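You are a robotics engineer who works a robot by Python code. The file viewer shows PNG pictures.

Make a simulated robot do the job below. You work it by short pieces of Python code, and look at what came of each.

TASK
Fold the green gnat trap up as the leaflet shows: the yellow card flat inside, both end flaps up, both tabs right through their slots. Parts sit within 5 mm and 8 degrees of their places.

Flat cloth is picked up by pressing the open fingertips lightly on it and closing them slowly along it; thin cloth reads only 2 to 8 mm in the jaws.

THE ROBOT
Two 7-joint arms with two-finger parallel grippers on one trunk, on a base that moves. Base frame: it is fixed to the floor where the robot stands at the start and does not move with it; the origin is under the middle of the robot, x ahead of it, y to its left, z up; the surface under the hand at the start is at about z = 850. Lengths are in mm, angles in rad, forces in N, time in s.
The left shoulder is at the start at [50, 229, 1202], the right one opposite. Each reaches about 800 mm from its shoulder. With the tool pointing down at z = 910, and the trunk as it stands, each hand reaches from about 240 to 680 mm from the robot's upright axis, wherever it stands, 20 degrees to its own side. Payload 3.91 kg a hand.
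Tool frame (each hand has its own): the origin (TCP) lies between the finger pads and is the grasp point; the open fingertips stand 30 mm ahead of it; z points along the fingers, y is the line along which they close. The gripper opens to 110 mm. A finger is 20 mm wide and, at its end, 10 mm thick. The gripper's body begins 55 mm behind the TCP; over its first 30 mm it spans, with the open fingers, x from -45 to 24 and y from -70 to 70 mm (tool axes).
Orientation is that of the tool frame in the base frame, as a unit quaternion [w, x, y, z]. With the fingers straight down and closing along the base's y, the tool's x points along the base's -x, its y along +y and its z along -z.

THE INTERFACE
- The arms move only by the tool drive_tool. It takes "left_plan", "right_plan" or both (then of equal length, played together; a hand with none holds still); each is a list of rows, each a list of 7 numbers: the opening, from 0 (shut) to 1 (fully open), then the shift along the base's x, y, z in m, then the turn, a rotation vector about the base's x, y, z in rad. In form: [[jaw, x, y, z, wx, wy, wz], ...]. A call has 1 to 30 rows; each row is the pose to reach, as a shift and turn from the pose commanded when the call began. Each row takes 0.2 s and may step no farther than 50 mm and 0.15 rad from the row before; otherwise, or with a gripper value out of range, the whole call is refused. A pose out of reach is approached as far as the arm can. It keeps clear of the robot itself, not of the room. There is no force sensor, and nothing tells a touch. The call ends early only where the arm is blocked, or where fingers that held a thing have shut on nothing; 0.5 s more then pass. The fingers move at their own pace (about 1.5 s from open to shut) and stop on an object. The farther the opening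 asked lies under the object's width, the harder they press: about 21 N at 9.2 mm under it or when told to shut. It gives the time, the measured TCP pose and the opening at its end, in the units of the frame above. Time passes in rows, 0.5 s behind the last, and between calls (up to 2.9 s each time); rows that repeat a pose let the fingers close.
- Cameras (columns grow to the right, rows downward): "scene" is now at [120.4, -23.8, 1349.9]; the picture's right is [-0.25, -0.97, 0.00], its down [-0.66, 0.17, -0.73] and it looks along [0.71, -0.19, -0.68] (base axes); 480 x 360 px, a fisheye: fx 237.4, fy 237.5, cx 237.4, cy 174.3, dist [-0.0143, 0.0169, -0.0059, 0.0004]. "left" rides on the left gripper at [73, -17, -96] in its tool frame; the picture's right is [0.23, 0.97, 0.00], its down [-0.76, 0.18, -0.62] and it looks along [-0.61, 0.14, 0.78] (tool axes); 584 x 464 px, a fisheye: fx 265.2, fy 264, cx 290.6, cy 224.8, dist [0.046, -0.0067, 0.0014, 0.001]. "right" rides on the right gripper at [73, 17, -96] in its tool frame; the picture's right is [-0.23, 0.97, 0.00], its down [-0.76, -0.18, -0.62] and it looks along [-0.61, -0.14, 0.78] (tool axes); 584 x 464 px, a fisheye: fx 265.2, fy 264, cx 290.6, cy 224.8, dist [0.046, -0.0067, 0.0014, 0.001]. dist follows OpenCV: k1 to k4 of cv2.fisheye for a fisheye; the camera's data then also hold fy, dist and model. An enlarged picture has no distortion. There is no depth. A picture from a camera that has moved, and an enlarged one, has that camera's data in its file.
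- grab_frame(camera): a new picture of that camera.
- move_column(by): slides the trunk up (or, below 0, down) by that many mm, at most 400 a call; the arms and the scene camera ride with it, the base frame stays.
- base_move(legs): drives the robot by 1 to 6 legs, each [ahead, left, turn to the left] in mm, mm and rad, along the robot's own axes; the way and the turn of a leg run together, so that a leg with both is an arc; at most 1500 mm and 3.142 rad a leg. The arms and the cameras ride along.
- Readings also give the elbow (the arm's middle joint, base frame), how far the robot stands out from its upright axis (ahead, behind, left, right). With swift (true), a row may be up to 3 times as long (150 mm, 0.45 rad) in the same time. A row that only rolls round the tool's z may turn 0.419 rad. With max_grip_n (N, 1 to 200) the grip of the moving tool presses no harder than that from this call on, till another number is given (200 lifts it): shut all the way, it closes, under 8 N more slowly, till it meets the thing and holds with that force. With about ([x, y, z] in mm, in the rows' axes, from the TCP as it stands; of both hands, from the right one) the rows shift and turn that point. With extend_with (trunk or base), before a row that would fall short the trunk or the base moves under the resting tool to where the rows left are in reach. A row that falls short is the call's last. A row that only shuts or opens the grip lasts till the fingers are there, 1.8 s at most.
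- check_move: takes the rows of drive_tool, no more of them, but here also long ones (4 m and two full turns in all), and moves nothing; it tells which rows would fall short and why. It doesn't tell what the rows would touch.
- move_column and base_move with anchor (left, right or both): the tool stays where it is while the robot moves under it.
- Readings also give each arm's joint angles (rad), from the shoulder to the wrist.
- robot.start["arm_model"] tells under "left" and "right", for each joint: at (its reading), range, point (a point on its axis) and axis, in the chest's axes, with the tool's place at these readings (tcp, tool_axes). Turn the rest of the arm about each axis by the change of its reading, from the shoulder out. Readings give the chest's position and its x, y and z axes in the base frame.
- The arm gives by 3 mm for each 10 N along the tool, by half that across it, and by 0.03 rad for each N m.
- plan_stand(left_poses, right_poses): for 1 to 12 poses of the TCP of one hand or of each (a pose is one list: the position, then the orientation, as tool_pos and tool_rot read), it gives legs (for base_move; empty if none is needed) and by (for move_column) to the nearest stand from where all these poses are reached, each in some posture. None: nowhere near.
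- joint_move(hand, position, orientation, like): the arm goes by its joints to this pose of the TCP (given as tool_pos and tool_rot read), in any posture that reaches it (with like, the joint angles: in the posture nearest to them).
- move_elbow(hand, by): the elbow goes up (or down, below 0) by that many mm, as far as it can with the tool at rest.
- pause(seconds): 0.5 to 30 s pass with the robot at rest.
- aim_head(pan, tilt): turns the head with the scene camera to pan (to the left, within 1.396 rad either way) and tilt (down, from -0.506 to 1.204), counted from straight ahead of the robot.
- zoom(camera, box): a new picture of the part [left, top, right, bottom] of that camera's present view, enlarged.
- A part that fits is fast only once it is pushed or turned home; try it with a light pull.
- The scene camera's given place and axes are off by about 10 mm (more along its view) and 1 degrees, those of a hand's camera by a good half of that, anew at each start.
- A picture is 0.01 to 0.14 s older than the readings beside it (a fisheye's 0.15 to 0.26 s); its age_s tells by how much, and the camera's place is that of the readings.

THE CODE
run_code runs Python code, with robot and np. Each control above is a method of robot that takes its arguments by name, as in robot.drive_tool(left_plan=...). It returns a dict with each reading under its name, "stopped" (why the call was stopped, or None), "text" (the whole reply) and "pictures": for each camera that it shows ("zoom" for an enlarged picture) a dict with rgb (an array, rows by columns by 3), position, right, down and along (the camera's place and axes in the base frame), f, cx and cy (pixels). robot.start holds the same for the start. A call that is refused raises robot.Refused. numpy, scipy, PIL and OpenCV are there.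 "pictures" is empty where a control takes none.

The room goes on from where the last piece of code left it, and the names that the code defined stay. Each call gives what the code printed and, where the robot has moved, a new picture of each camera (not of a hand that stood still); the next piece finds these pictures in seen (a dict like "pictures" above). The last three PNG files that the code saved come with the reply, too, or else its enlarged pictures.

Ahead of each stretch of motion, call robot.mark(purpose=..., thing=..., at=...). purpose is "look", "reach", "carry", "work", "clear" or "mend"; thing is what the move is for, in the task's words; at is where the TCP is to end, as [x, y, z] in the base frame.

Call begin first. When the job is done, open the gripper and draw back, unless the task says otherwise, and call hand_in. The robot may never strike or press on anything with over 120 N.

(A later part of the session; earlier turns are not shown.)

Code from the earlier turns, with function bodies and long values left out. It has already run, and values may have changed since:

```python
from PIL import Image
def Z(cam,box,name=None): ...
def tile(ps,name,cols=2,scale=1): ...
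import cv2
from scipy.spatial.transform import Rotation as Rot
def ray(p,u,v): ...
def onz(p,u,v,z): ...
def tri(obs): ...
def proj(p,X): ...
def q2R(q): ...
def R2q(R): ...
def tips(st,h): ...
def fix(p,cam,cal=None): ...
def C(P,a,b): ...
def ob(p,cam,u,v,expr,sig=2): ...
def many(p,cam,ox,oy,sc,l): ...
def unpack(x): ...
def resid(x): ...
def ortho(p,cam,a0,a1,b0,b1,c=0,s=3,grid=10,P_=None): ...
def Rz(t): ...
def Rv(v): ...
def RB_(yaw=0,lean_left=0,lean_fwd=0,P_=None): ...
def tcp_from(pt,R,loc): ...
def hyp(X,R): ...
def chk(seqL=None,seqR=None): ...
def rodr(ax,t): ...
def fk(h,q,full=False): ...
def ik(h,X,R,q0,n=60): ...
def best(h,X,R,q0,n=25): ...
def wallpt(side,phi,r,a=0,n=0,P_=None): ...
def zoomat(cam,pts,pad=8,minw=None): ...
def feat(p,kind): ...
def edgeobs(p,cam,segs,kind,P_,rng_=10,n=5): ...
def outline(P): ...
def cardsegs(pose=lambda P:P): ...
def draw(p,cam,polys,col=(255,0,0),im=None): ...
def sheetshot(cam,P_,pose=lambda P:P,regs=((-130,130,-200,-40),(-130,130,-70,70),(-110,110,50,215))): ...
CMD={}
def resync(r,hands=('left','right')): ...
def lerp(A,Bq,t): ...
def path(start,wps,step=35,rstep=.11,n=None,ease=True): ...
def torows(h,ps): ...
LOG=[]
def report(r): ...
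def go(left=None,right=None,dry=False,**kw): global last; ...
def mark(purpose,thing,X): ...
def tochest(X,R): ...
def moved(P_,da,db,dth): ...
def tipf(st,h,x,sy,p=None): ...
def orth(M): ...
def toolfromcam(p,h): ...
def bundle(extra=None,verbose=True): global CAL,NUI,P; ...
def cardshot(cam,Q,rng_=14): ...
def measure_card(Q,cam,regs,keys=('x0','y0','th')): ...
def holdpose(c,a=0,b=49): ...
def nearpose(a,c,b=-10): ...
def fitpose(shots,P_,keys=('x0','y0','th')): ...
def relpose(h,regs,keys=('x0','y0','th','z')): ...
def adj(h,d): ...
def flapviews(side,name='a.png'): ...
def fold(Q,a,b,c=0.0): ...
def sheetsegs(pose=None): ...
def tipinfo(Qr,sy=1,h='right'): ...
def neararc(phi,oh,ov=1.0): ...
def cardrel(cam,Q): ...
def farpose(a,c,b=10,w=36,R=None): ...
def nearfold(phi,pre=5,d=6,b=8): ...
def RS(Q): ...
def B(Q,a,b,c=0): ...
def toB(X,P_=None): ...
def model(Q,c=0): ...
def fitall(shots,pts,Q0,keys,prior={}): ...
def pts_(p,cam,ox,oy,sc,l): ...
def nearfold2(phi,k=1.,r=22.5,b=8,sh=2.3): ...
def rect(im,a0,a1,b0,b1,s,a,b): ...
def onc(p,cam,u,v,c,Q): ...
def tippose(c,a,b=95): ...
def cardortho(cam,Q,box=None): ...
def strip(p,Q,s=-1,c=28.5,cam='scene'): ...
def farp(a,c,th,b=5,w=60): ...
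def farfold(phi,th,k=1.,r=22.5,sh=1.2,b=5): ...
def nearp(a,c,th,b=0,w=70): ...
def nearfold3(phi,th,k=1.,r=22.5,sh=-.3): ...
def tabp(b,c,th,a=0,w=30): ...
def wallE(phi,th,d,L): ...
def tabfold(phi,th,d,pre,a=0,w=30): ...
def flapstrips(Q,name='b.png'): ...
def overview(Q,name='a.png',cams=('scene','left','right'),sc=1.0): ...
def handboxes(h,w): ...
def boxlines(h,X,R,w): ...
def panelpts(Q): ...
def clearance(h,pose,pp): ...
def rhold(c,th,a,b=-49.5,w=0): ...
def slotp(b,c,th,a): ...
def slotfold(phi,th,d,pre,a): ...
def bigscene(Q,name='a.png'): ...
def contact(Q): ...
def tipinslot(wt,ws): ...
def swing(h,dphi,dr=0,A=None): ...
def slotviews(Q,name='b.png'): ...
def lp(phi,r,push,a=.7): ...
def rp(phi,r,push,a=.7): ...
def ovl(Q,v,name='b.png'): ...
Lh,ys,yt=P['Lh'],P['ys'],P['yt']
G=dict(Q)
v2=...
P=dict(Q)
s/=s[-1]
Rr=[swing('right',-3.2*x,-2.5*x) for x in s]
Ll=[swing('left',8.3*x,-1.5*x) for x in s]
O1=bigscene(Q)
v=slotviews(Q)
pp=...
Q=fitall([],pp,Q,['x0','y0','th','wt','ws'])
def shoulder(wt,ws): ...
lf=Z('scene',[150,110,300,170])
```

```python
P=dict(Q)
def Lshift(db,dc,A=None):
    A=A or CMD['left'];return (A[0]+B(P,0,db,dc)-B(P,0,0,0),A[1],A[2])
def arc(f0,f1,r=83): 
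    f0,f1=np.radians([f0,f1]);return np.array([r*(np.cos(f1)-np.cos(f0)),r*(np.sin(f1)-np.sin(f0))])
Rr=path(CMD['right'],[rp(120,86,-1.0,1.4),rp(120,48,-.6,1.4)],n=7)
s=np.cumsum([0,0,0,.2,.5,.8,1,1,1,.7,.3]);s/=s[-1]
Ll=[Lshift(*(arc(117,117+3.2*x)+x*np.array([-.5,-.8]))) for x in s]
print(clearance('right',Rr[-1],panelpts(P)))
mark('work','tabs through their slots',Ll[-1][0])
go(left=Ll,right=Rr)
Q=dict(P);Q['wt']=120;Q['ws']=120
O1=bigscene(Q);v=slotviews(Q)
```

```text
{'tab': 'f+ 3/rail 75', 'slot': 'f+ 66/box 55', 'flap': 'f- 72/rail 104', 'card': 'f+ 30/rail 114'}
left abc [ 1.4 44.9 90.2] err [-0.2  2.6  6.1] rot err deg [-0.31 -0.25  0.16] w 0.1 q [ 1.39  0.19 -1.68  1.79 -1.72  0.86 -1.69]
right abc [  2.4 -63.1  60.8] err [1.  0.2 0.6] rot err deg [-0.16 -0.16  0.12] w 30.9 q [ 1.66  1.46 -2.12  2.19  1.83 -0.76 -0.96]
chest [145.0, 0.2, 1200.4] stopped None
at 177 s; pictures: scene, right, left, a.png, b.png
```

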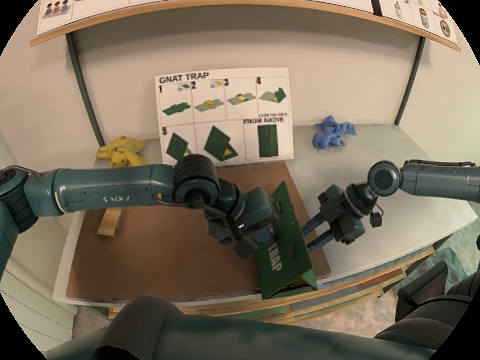

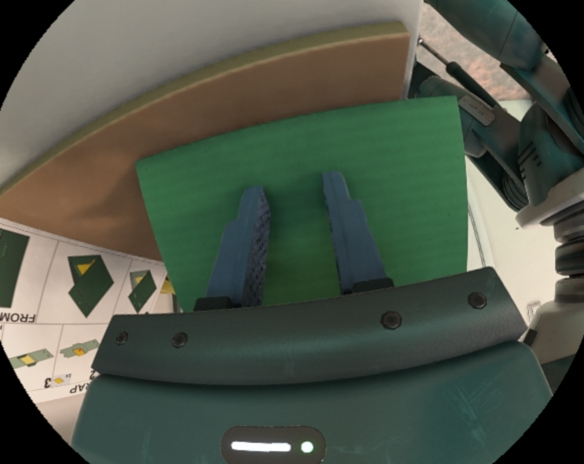

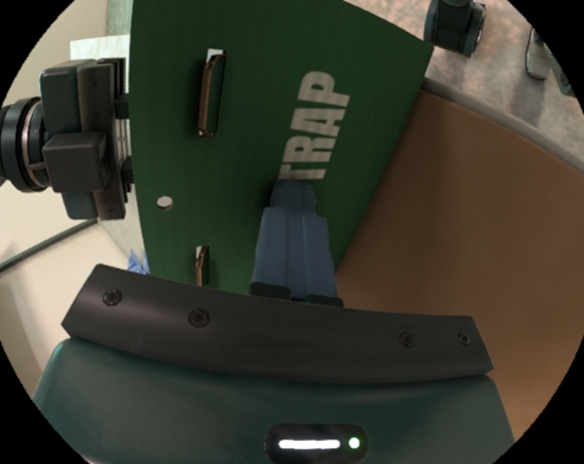

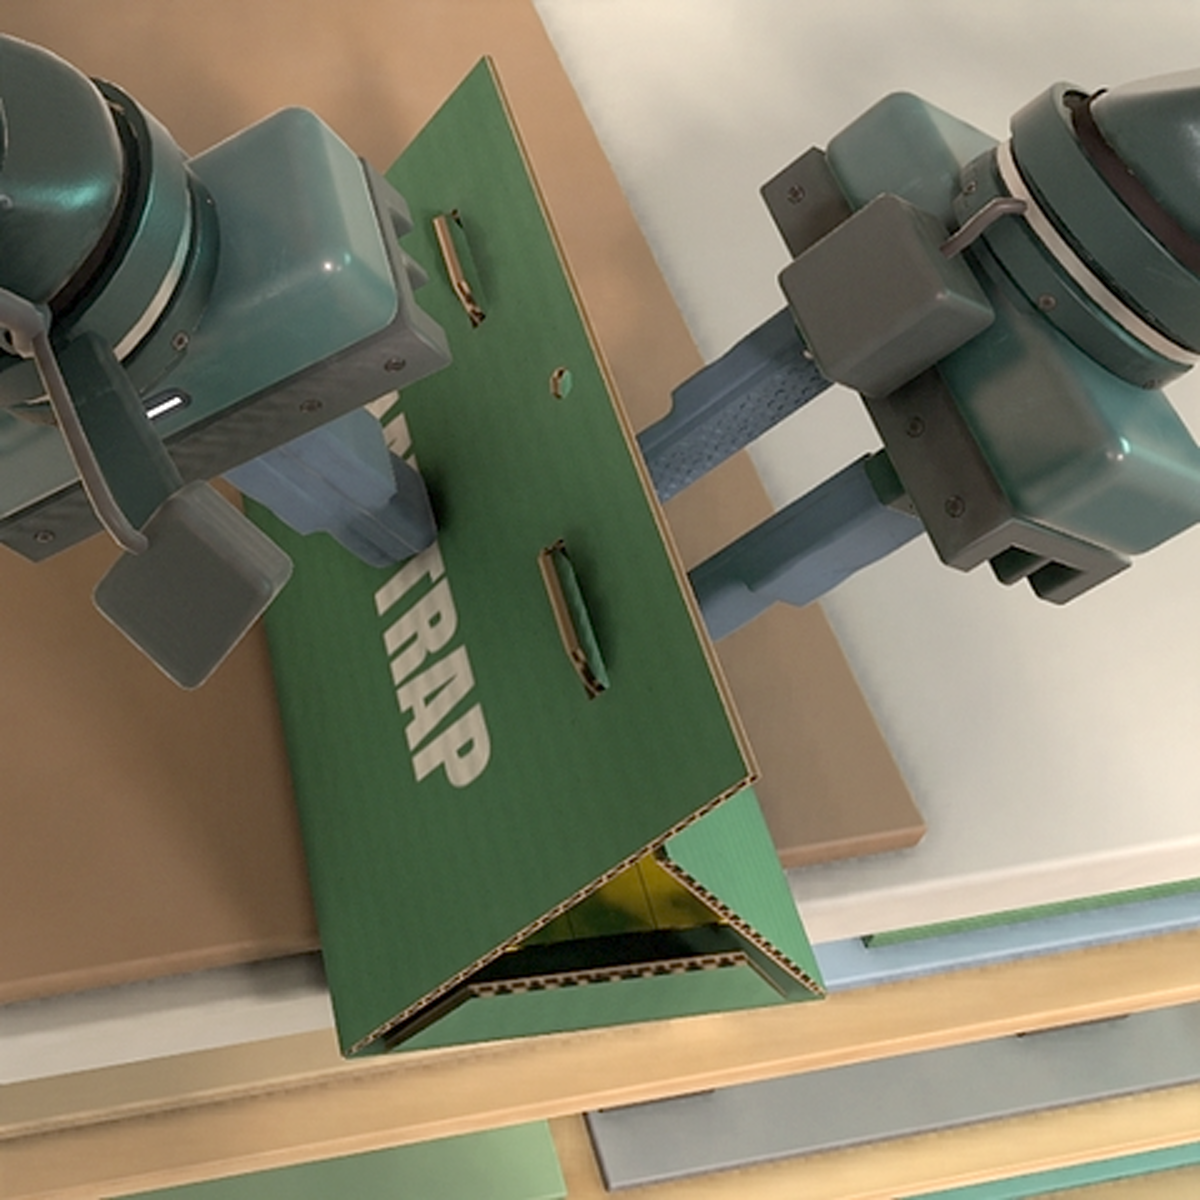

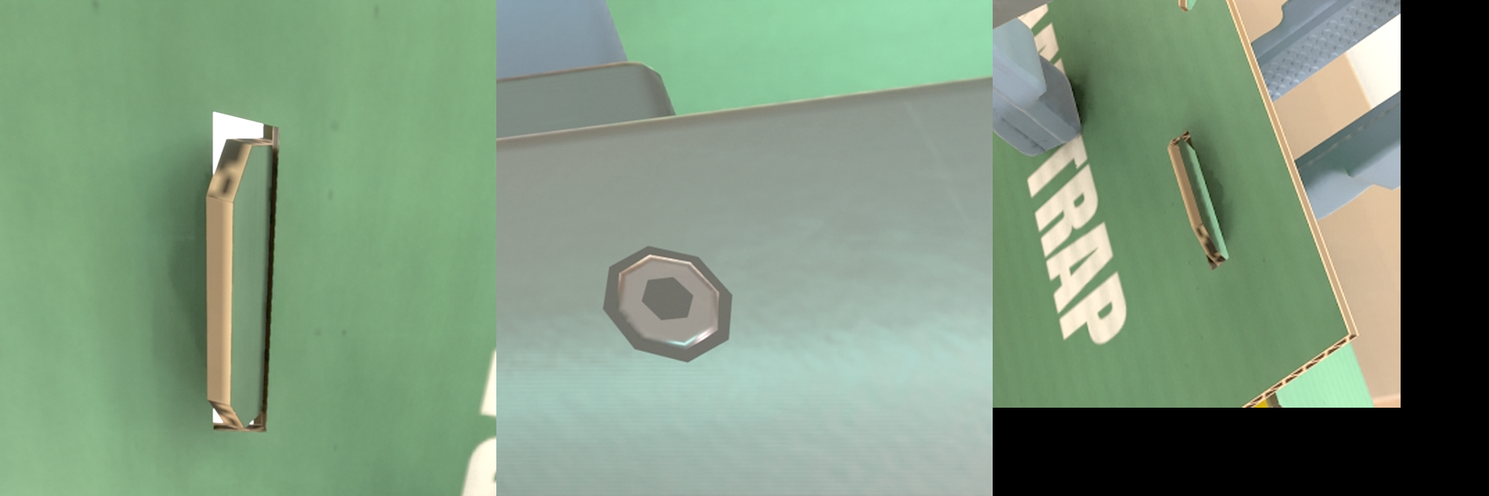

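```python
pp=pts_(O1,'scene',0,0,2.5,[(485,55,(Lh,ys,-3)),(491,60,(Lh,ys,0)),(752,773,(-Lh,ys,-3)),(760,779,(-Lh,ys,0)),(655,862,(-Lh,yt,0)),(665,857,(-Lh,yt,-3)),(346,1056,(-Lh,60,-1.5)),(823,996,(-Lh,-60,-1.5)),(467,986,(-130.3,33.1,0)),(591,700,(-67.8,176.9,-3)),(609,688,(-67.8,183.7,-3))])
Q=fitall([],pp,Q,['x0','y0','th','wt','ws'])
contact(Q);print(shoulder(Q['wt'],Q['ws']))
r=LOG[-1][1];print([k for k in r.keys()])
print(r['text'][:1800])
am=robot.start['arm_model']['left'];print(type(am), am if len(str(am))<2500 else str(am)[:2500])
```

```text
fit: origin [-0.  -2.2  0. ] yaw 0.0 {'rx': 0.0, 'ry': 0.0, 'fn': 91.9, 'ff': 92.4, 'wt': 122.0, 'ws': 117.2} res 0.3 1.1 22
left cmd E [ 1.5 19.1 65.3] r 77.9 push in 7.4
right cmd E [  1.4 -35.6  41.3] r 49.1 push in -0.4
[(113.7, -3.7), (116.3, -5.2)]
['stopped', 'text', 'clock', 'left_tool_pos', 'left_tool_rot', 'left_gripper_width', 'left_joint angles', 'left_elbow', 'right_tool_pos', 'right_tool_rot', 'right_gripper_width', 'right_joint angles', 'right_elbow', "left joints allow a turn about the tool's z of", "right joints allow a turn about the tool's z of", 'trunk travel left (down, up)', 'robot x, y, heading', 'stands out', 'chest position', 'chest axes', 'head pan, tilt', 'pictures']
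clock: 176.6
left_tool_pos: [443.2, -219.9, 954.8]
left_tool_rot: [-0.056, 0.183, 0.935, -0.298]
left_gripper_width: 0.1
left_joint angles: [1.386, 0.188, -1.676, 1.791, -1.716, 0.862, -1.688]
left_elbow: [553.8, 175.2, 1144.1]
right_tool_pos: [403.5, -320.3, 925.4]
right_tool_rot: [0.249, -0.533, 0.791, 0.166]
right_gripper_width: 30.9
right_joint angles: [1.662, 1.463, -2.117, 2.187, 1.831, -0.764, -0.963]
right_elbow: [113.8, -544.1, 1196.9]
left joints allow a turn about the tool's z of: [1.222, -5.061]
right joints allow a turn about the tool's z of: [4.014, -1.92]
trunk travel left (down, up): [-420.0, 83.0]
robot x, y, heading: [144.1, -0.9, -0.25]
stands out: [415.0, 295.0, 318.0, 599.0]
chest position: [145.0, 0.2, 1200.4]
chest axes: [[0.97, -0.2432, 0.0007], [0.2432, 0.97, -0.001], [-0.0004, 0.0012, 1.0]]
head pan, tilt: [-0.255, 0.745]
<class 'dict'> {'at': [1.98374, 0.35901, -1.64934, 1.68896, -1.18002, 1.59401, -1.82055], 'range': [[-1.15192, 2.96706], [-0.40143, 2.56563], [-2.56563, 2.56563], [0.03491, 2.51327], [-2.86234, 2.86234], [-2.00713, 2.00713], [-3.00197, 3.00197]], 'point': [[50.0, 164.6, 0.0], [50.0, 229.0, 0.0], [129.8, 261.7, 34.9], [322.9, 319.2, 117.9], [364.6, 231.1, 127.8], [415.4, 33.5, 132.7], [415.4, 33.5, 77.7]], 'axis': [[0.0, -1.0, 0.0], [-0.4014, 0.0, 0.9159], [-0.8575, -0.3513, -0.3758], [0.3749, 0.0735, -0.9242], [-0.2488, 0.9683, -0.0239], [0.9685, 0.2489, 0.0004], [-0.0006, 0.0006, 1.0]], 'slides': [False, False, False, False, False, False, False], 'tcp': [415.5, 33.4, -57.3], 'tool_axes': [[-1.0, -0.0017, -0.0006], [-0.0017, 1.0, -0.0006], [0.0006, -0.0006, -1.0]]}
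at 177 s; pictures: none, as the robot has not moved
```

```python
def fk_(h,r):
    m=robot.start['arm_model'][h];q=np.array(r[h+'_joint angles']);R=np.eye(3);t=np.zeros(3)
    for i in range(7):
        Ri=Rot.from_rotvec(np.array(m['axis'][i])*(q[i]-m['at'][i])).as_matrix();p=np.array(m['point'][i])
        t=t+R@(p-Ri@p);R=R@Ri
    C=np.array(r['chest axes']).T
    return np.array(r['chest position'])+C@(R@np.array(m['tcp'])+t),C@R@np.array(m['tool_axes']).T
for h in ('left','right'):
    for c,r in LOG[-5:]:
        X,R=fk_(h,r);M=np.array(r[h+'_tool_pos']);Rc=c[h][1]
        print(h,'meas-fk (tool)',(Rc.T@(M-X)).round(1),'fk-cmd',(Rc.T@(X-c[h][0])).round(1),'meas-cmd',(Rc.T@(M-c[h][0])).round(1))
v2=[zoomat('left',[fold(Q,m+a,b,c) for a in (-20,20) for b in (172,190) for c in (-14,0)],pad=2,minw=30) for m in (-50,50)]+[zoomat('scene',[fold(Q,m+a,b,c) for a in (-20,20) for b in (172,188) for c in (-14,0)],pad=2,minw=30) for m in (-50,50)]
tile([cv2.resize(np.clip((p['rgb']/255.)**.6*300,0,255).astype(np.uint8),(700,700),interpolation=cv2.INTER_CUBIC) for p in v2],'b.png',2,1)
```

```text
left meas-fk (tool) [-0.6 -0.3  0.2] fk-cmd [ 1.6  1.  -0.4] meas-cmd [ 1.   0.7 -0.2]
left meas-fk (tool) [-1.9 -0.2  0.5] fk-cmd [ 2.2 -0.1 -1.2] meas-cmd [ 0.3 -0.3 -0.7]
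left meas-fk (tool) [-1.8  0.1  0.6] fk-cmd [ 3.1 -0.1 -1.4] meas-cmd [ 1.3  0.1 -0.8]
left meas-fk (tool) [-0.2 -1.  -0.9] fk-cmd [ 0.9 -0.7 -3.3] meas-cmd [ 0.7 -1.7 -4.2]
left meas-fk (tool) [-0.6 -0.3 -0. ] fk-cmd [ 0.8 -1.1 -6.4] meas-cmd [ 0.2 -1.4 -6.4]
right meas-fk (tool) [ 0.5 -3.2 -0.4] fk-cmd [-0.4  2.2  0.4] meas-cmd [ 0.2 -0.9 -0.1]
right meas-fk (tool) [-0.  -2.4  0. ] fk-cmd [-0.8  1.7  1.1] meas-cmd [-0.8 -0.7  1.2]
right meas-fk (tool) [-0.4 -1.3 -0.4] fk-cmd [-0.5  1.6  1. ] meas-cmd [-0.9  0.3  0.6]
right meas-fk (tool) [0.  0.4 0.7] fk-cmd [-0.7  0.3  0.2] meas-cmd [-0.7  0.7  0.9]
right meas-fk (tool) [-0.3  0.5 -0.1] fk-cmd [-0.2 -1.5 -0.3] meas-cmd [-0.5 -1.  -0.4]
at 177 s; pictures: b.png
```

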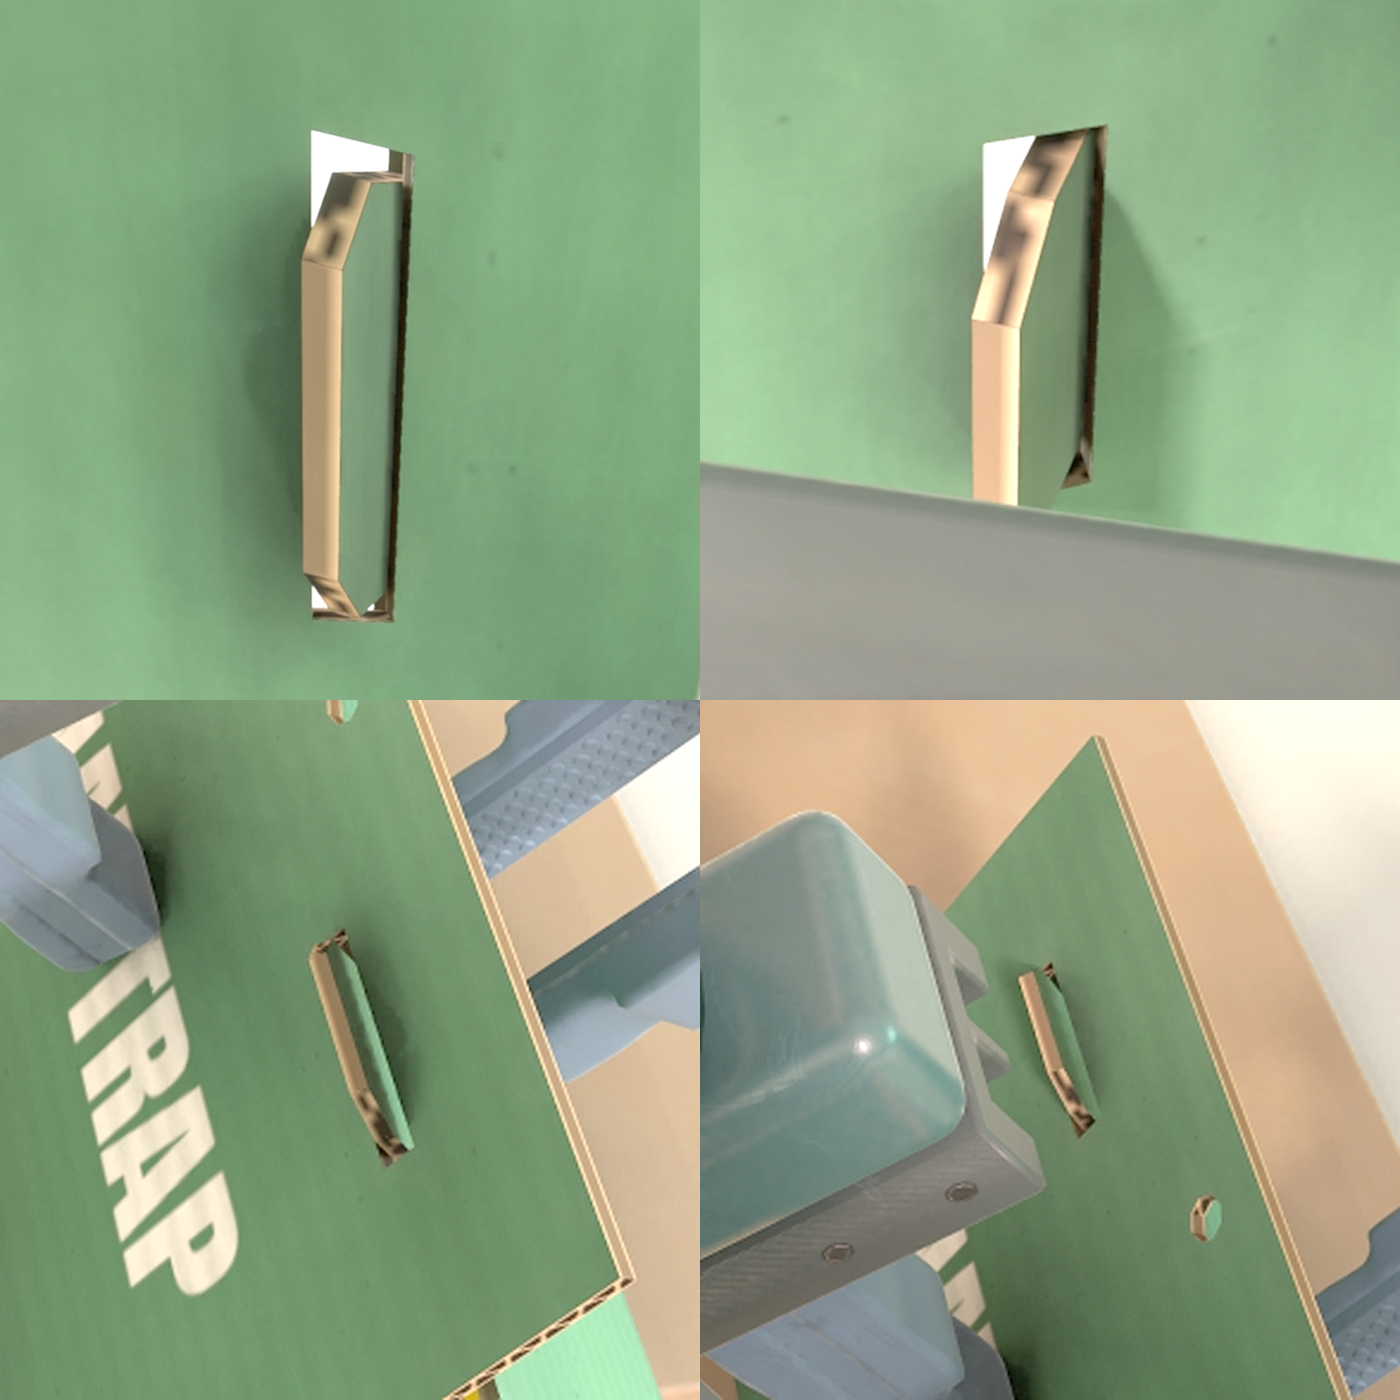

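```python
P=dict(Q)
def Hshift(h,db,dc,da=0,A=None):
    A=A or CMD[h];return (A[0]+B(P,da,db,dc)-B(P,0,0,0),A[1],A[2])
s=np.cumsum([.4,.8,1,1,1,.8,.4]);s/=s[-1]
Ll=[Hshift('left',-4.4*x,-4.2*x) for x in s]
Rr=[Hshift('right',.8*x,-.3*x) for x in s]
mark('work','tabs through their slots',Ll[-1][0])
go(left=Ll,right=Rr)
Q=dict(P);Q['wt']=120;Q['ws']=120
O1=bigscene(Q);v=slotviews(Q)
```

```text
left abc [-0.5 44.1 87.6] err [-2.1  4.   7.7] rot err deg [-0.41 -0.3   0.06] w 0.1 q [ 1.38  0.18 -1.68  1.78 -1.72  0.86 -1.69]
right abc [  1.7 -61.   60.8] err [ 0.3 -0.8  0.9] rot err deg [-0.34 -0.17  0.05] w 30.7 q [ 1.66  1.47 -2.12  2.19  1.83 -0.77 -0.96]
chest [144.8, -0.0, 1200.4] stopped None
at 178 s; pictures: scene, left, a.png, b.png
```

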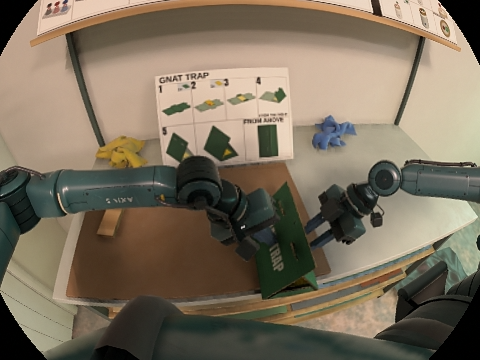

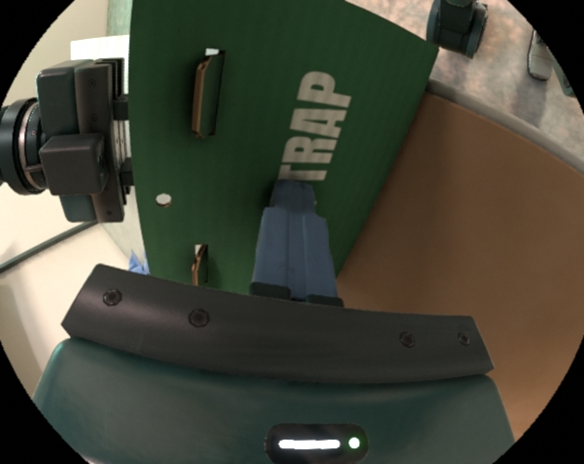

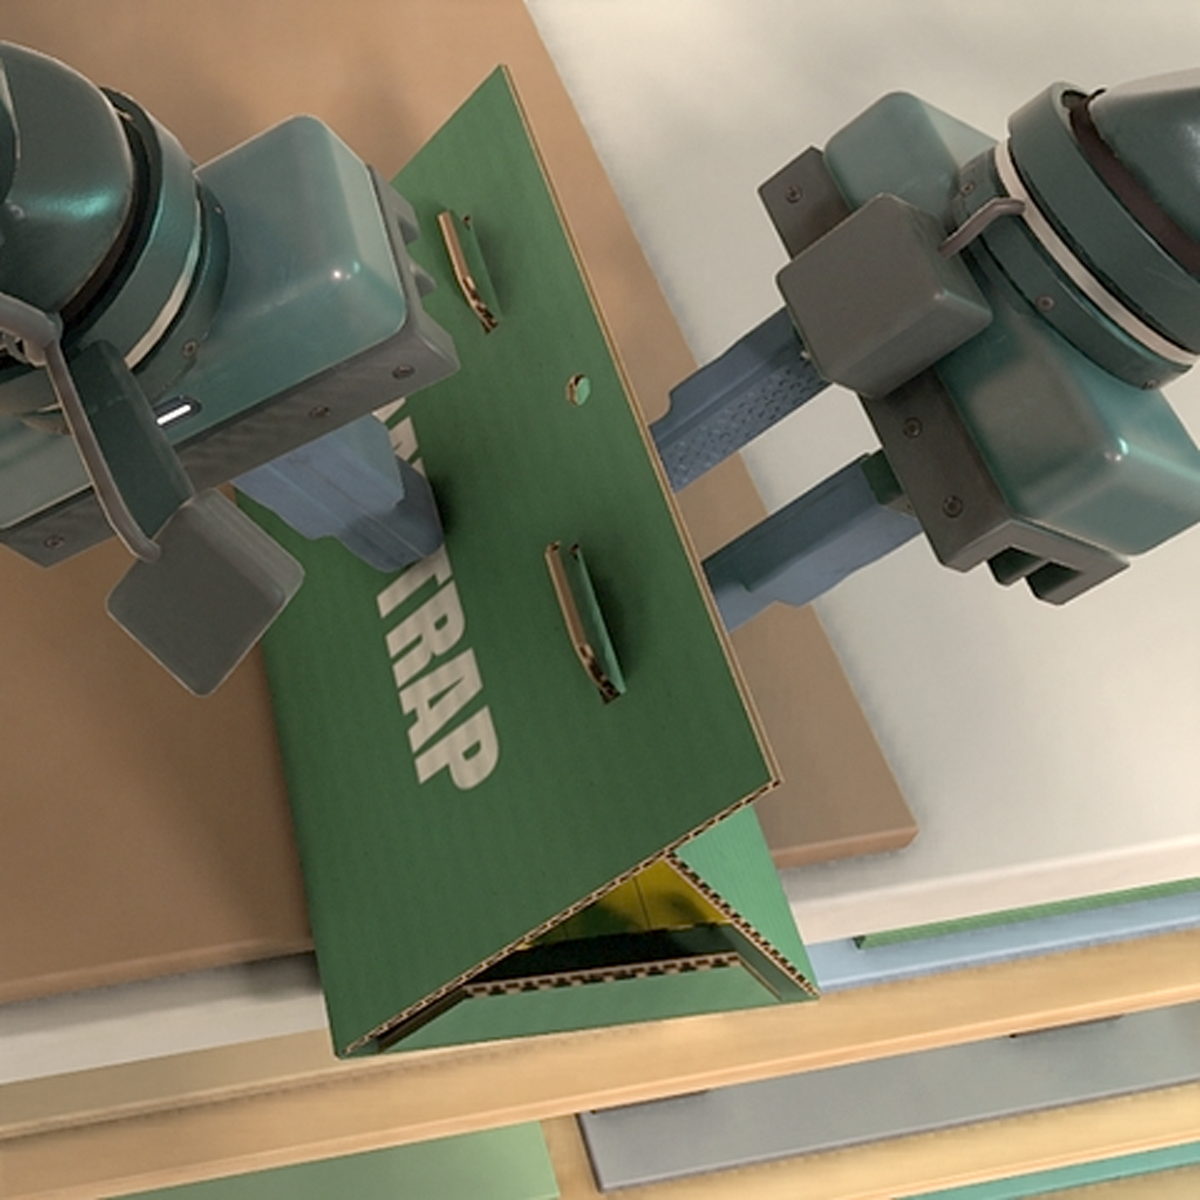

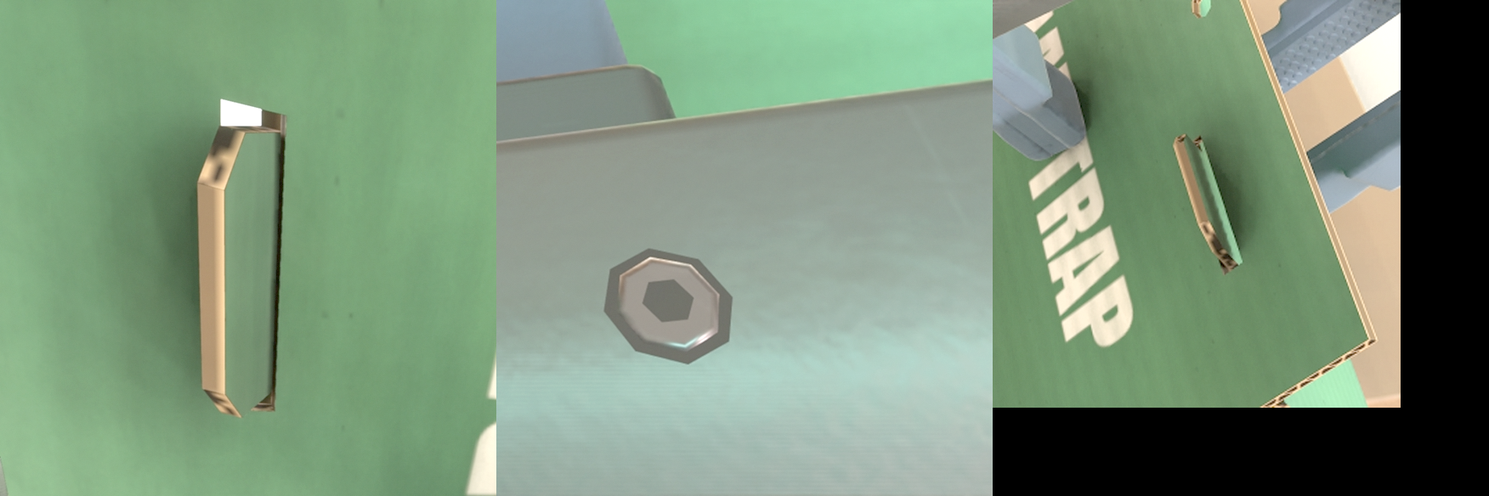

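```python
pp=pts_(O1,'scene',0,0,2.5,[(501,64,(Lh,ys,-3)),(507,69,(Lh,ys,0)),(772,779,(-Lh,ys,-3)),(780,785,(-Lh,ys,0)),(662,858,(-Lh,yt,0)),(672,853,(-Lh,yt,-3)),(340,1056,(-Lh,60,-1.5)),(818,996,(-Lh,-60,-1.5)),(461,986,(-130.3,33.1,0)),(605,704,(-67.8,176.9,-3)),(625,692,(-67.8,183.7,-3))])
Q=fitall([],pp,Q,['x0','y0','th','wt','ws'])
contact(Q);print(shoulder(Q['wt'],Q['ws']),tipinslot(Q['wt'],Q['ws']))
ovl(Q,v)
p=zoomat('scene',[B(Q,-100,b,c) for b in (-25,25) for c in (80,125)],pad=1,minw=30)
tile([cv2.resize(np.clip((p['rgb']/255.)**.6*300,0,255).astype(np.uint8),(900,900),interpolation=cv2.INTER_CUBIC)],'c.png',1,1)
```

```text
fit: origin [-0.2 -0.9  0. ] yaw -0.15 {'rx': 0.0, 'ry': 0.0, 'fn': 91.9, 'ff': 92.4, 'wt': 120.5, 'ws': 119.9} res 0.39 1.3 22
left cmd E [ 1.7 15.6 61.1] r 76.2 push in 8.8
right cmd E [  1.7 -33.9  41. ] r 49.7 push in 2.4
[(116.4, 0.3), (119.0, -1.2)] [(126.0, 17.3), (128.6, 15.8)]
left [-75.  85. 174.]
right [ -12. -175.   94.]
scene [-237.  126.  475.]
at 178 s; pictures: b.png, c.png
```

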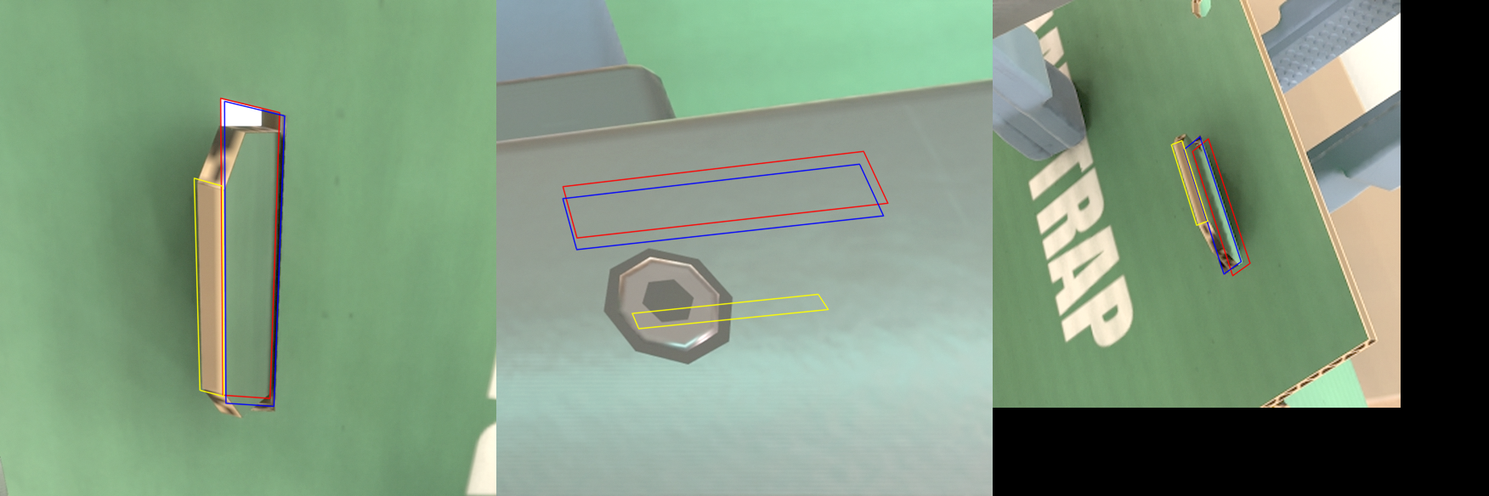

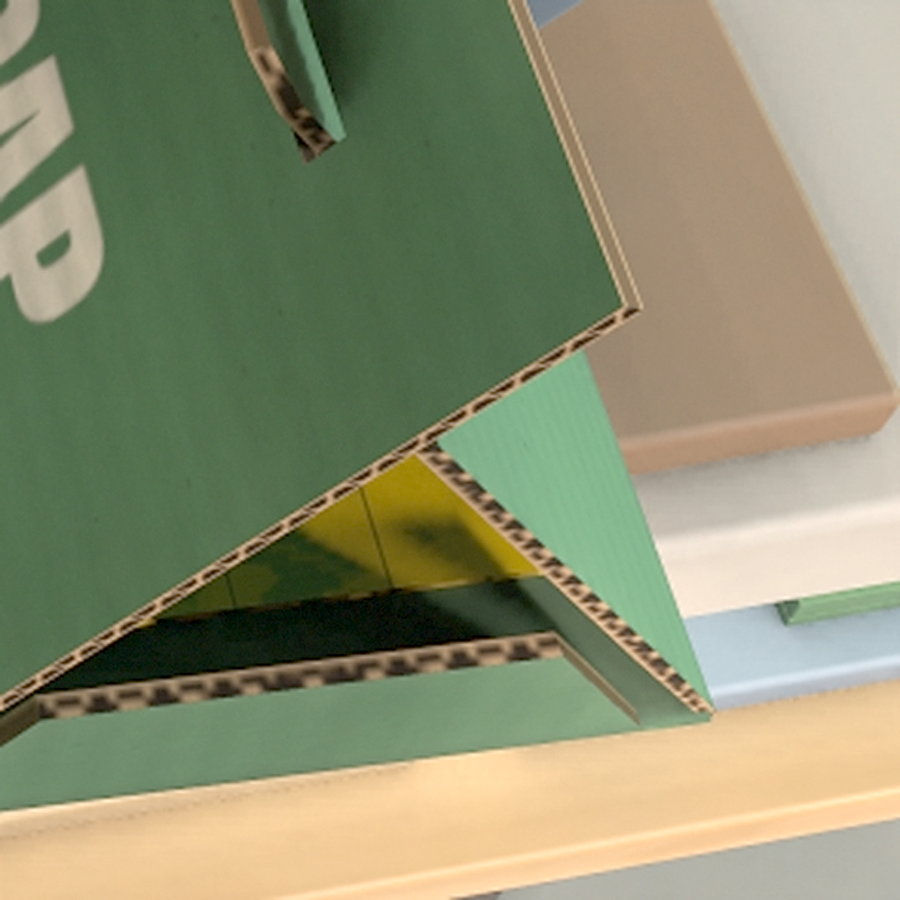

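```python
P=dict(Q)
Ll=path(CMD['left'],[Hshift('left',4.4,6.6),Hshift('left',4.4+5.5,6.6+2.8)],n=8)
Rr=path(CMD['right'],[Hshift('right',-1.5,.4),Hshift('right',-7,3.3)],n=8)
mark('clear','green gnat trap',Ll[-1][0])
go(left=Ll,right=Rr)
O1=bigscene(Q);v=slotviews(Q)
```

```text
left abc [ 2.  50.5 90.2] err [ 0.3 -0.4  0.9] rot err deg [ 0.03 -0.07  0.13] w 0.1 q [ 1.39  0.2  -1.67  1.8  -1.71  0.87 -1.69]
right abc [  1.1 -66.7  64.4] err [-0.6 -0.3  1.2] rot err deg [-0.06 -0.01  0.27] w 30.8 q [ 1.67  1.49 -2.1   2.19  1.84 -0.79 -0.98]
chest [144.5, -0.9, 1200.1] stopped None
at 180 s; pictures: scene, right, left, a.png, b.png
```

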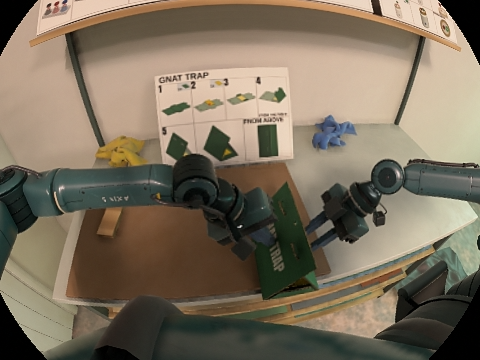

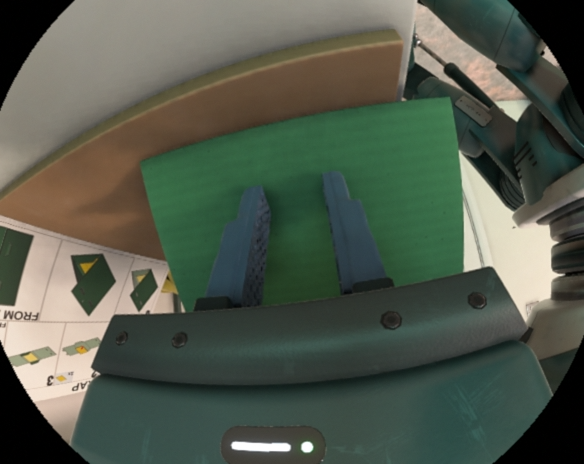

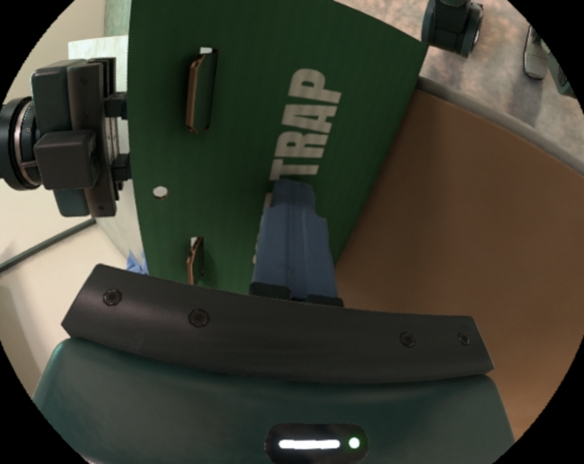

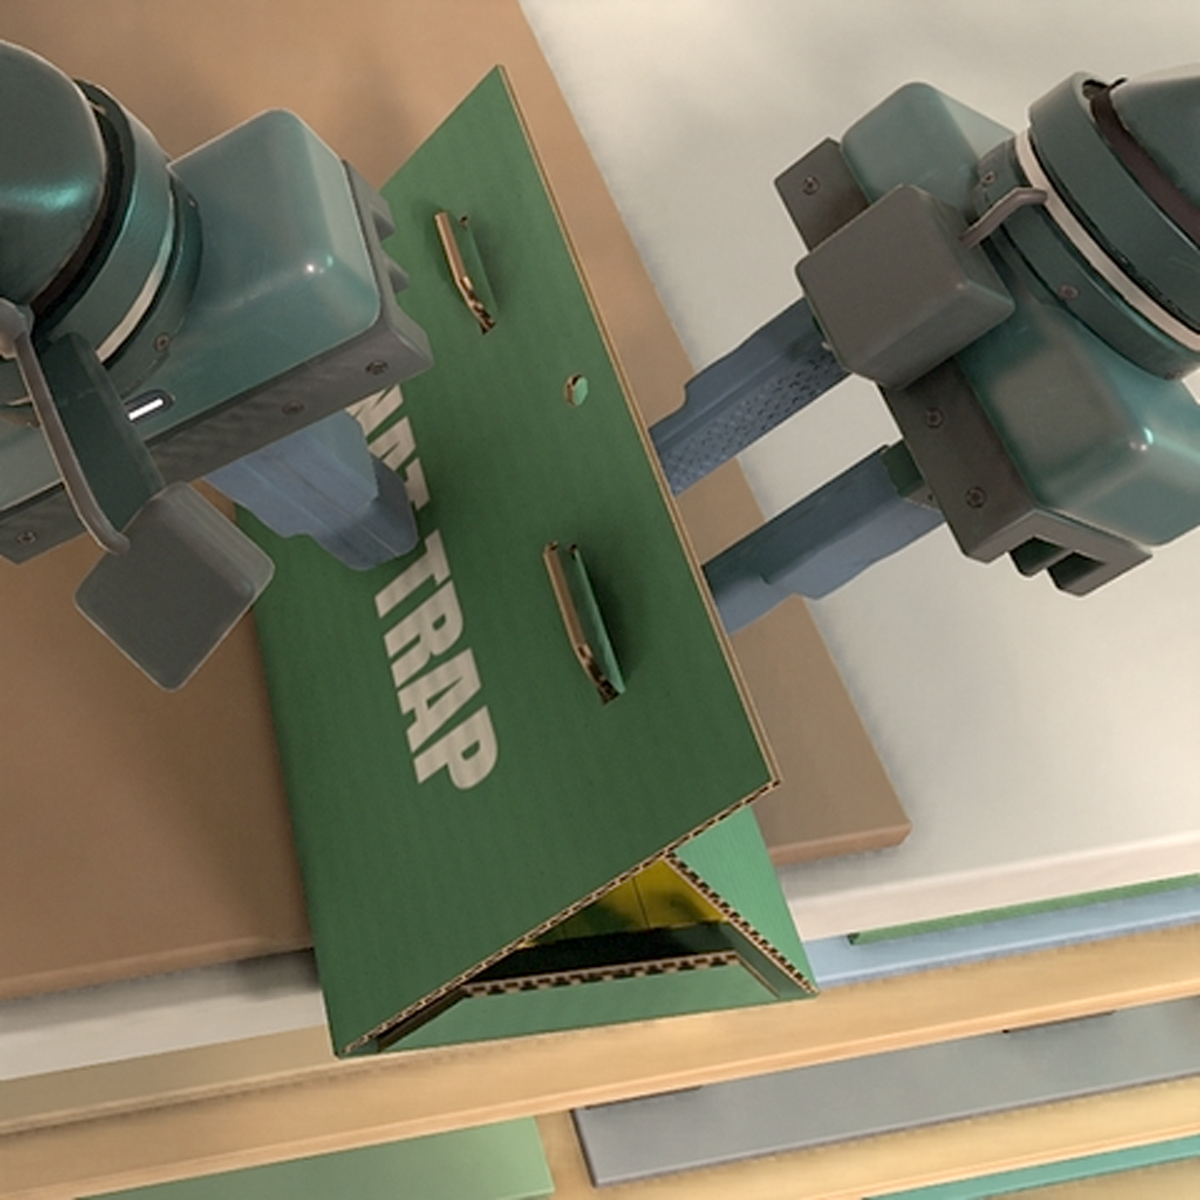

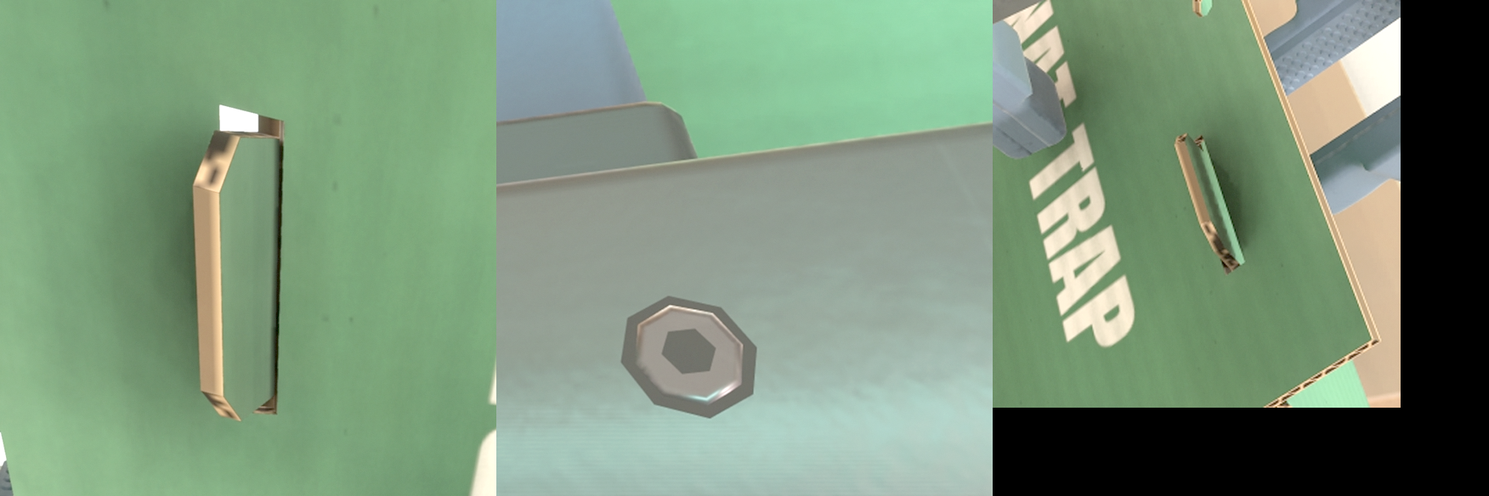

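```python
pp=pts_(O1,'scene',0,0,2.5,[(497,64,(Lh,ys,-3)),(503,69,(Lh,ys,0)),(772,779,(-Lh,ys,-3)),(780,785,(-Lh,ys,0)),(662,857,(-Lh,yt,0)),(672,852,(-Lh,yt,-3)),(340,1055,(-Lh,60,-1.5)),(817,994,(-Lh,-60,-1.5)),(461,986,(-130.3,33.1,0)),(604,704,(-67.8,176.9,-3)),(624,692,(-67.8,183.7,-3))])
Q=fitall([],pp,Q,['x0','y0','th','wt','ws'])
O2=zoomat('scene',[B(Q,a,b,c) for a in (-105,-70) for b in (-66,66) for c in (0,60)],pad=1,minw=30)
im=cv2.resize(np.clip((O2['rgb']/255.)**.5*300,0,255).astype(np.uint8),(1200,1200),interpolation=cv2.INTER_CUBIC)
Image.fromarray(im).save('a.png')
im2=im.copy();q=fix(O2,'scene')
def dr(im,q,pts,col,sc=2.5,closed=True):
    pl=np.array([(proj(q,x)[0]+.5)*sc-.5 for x in pts]);cv2.polylines(im,[np.round(pl*16).astype(np.int32)],closed,col,1,cv2.LINE_AA,4)
dr(im2,q,[B(Q,a,b,2) for a,b in ((-80.1,42.4),(-80.1,-42.4),(0,-42.4),(0,42.4))],(255,0,0))
for c in (0,-3): dr(im2,q,[fold(Q,a,b,c) for a,b in ((-101.5,50),(-130.3,33.1),(-130.3,-33.1),(-101.5,-50))],(0,0,255))
Image.fromarray(im2).save('b.png')
```

```text
fit: origin [-0.  -0.8  0. ] yaw 0.21 {'rx': 0.0, 'ry': 0.0, 'fn': 91.9, 'ff': 92.4, 'wt': 120.5, 'ws': 119.9} res 0.42 1.2 22
at 180 s; pictures: a.png, b.png
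```

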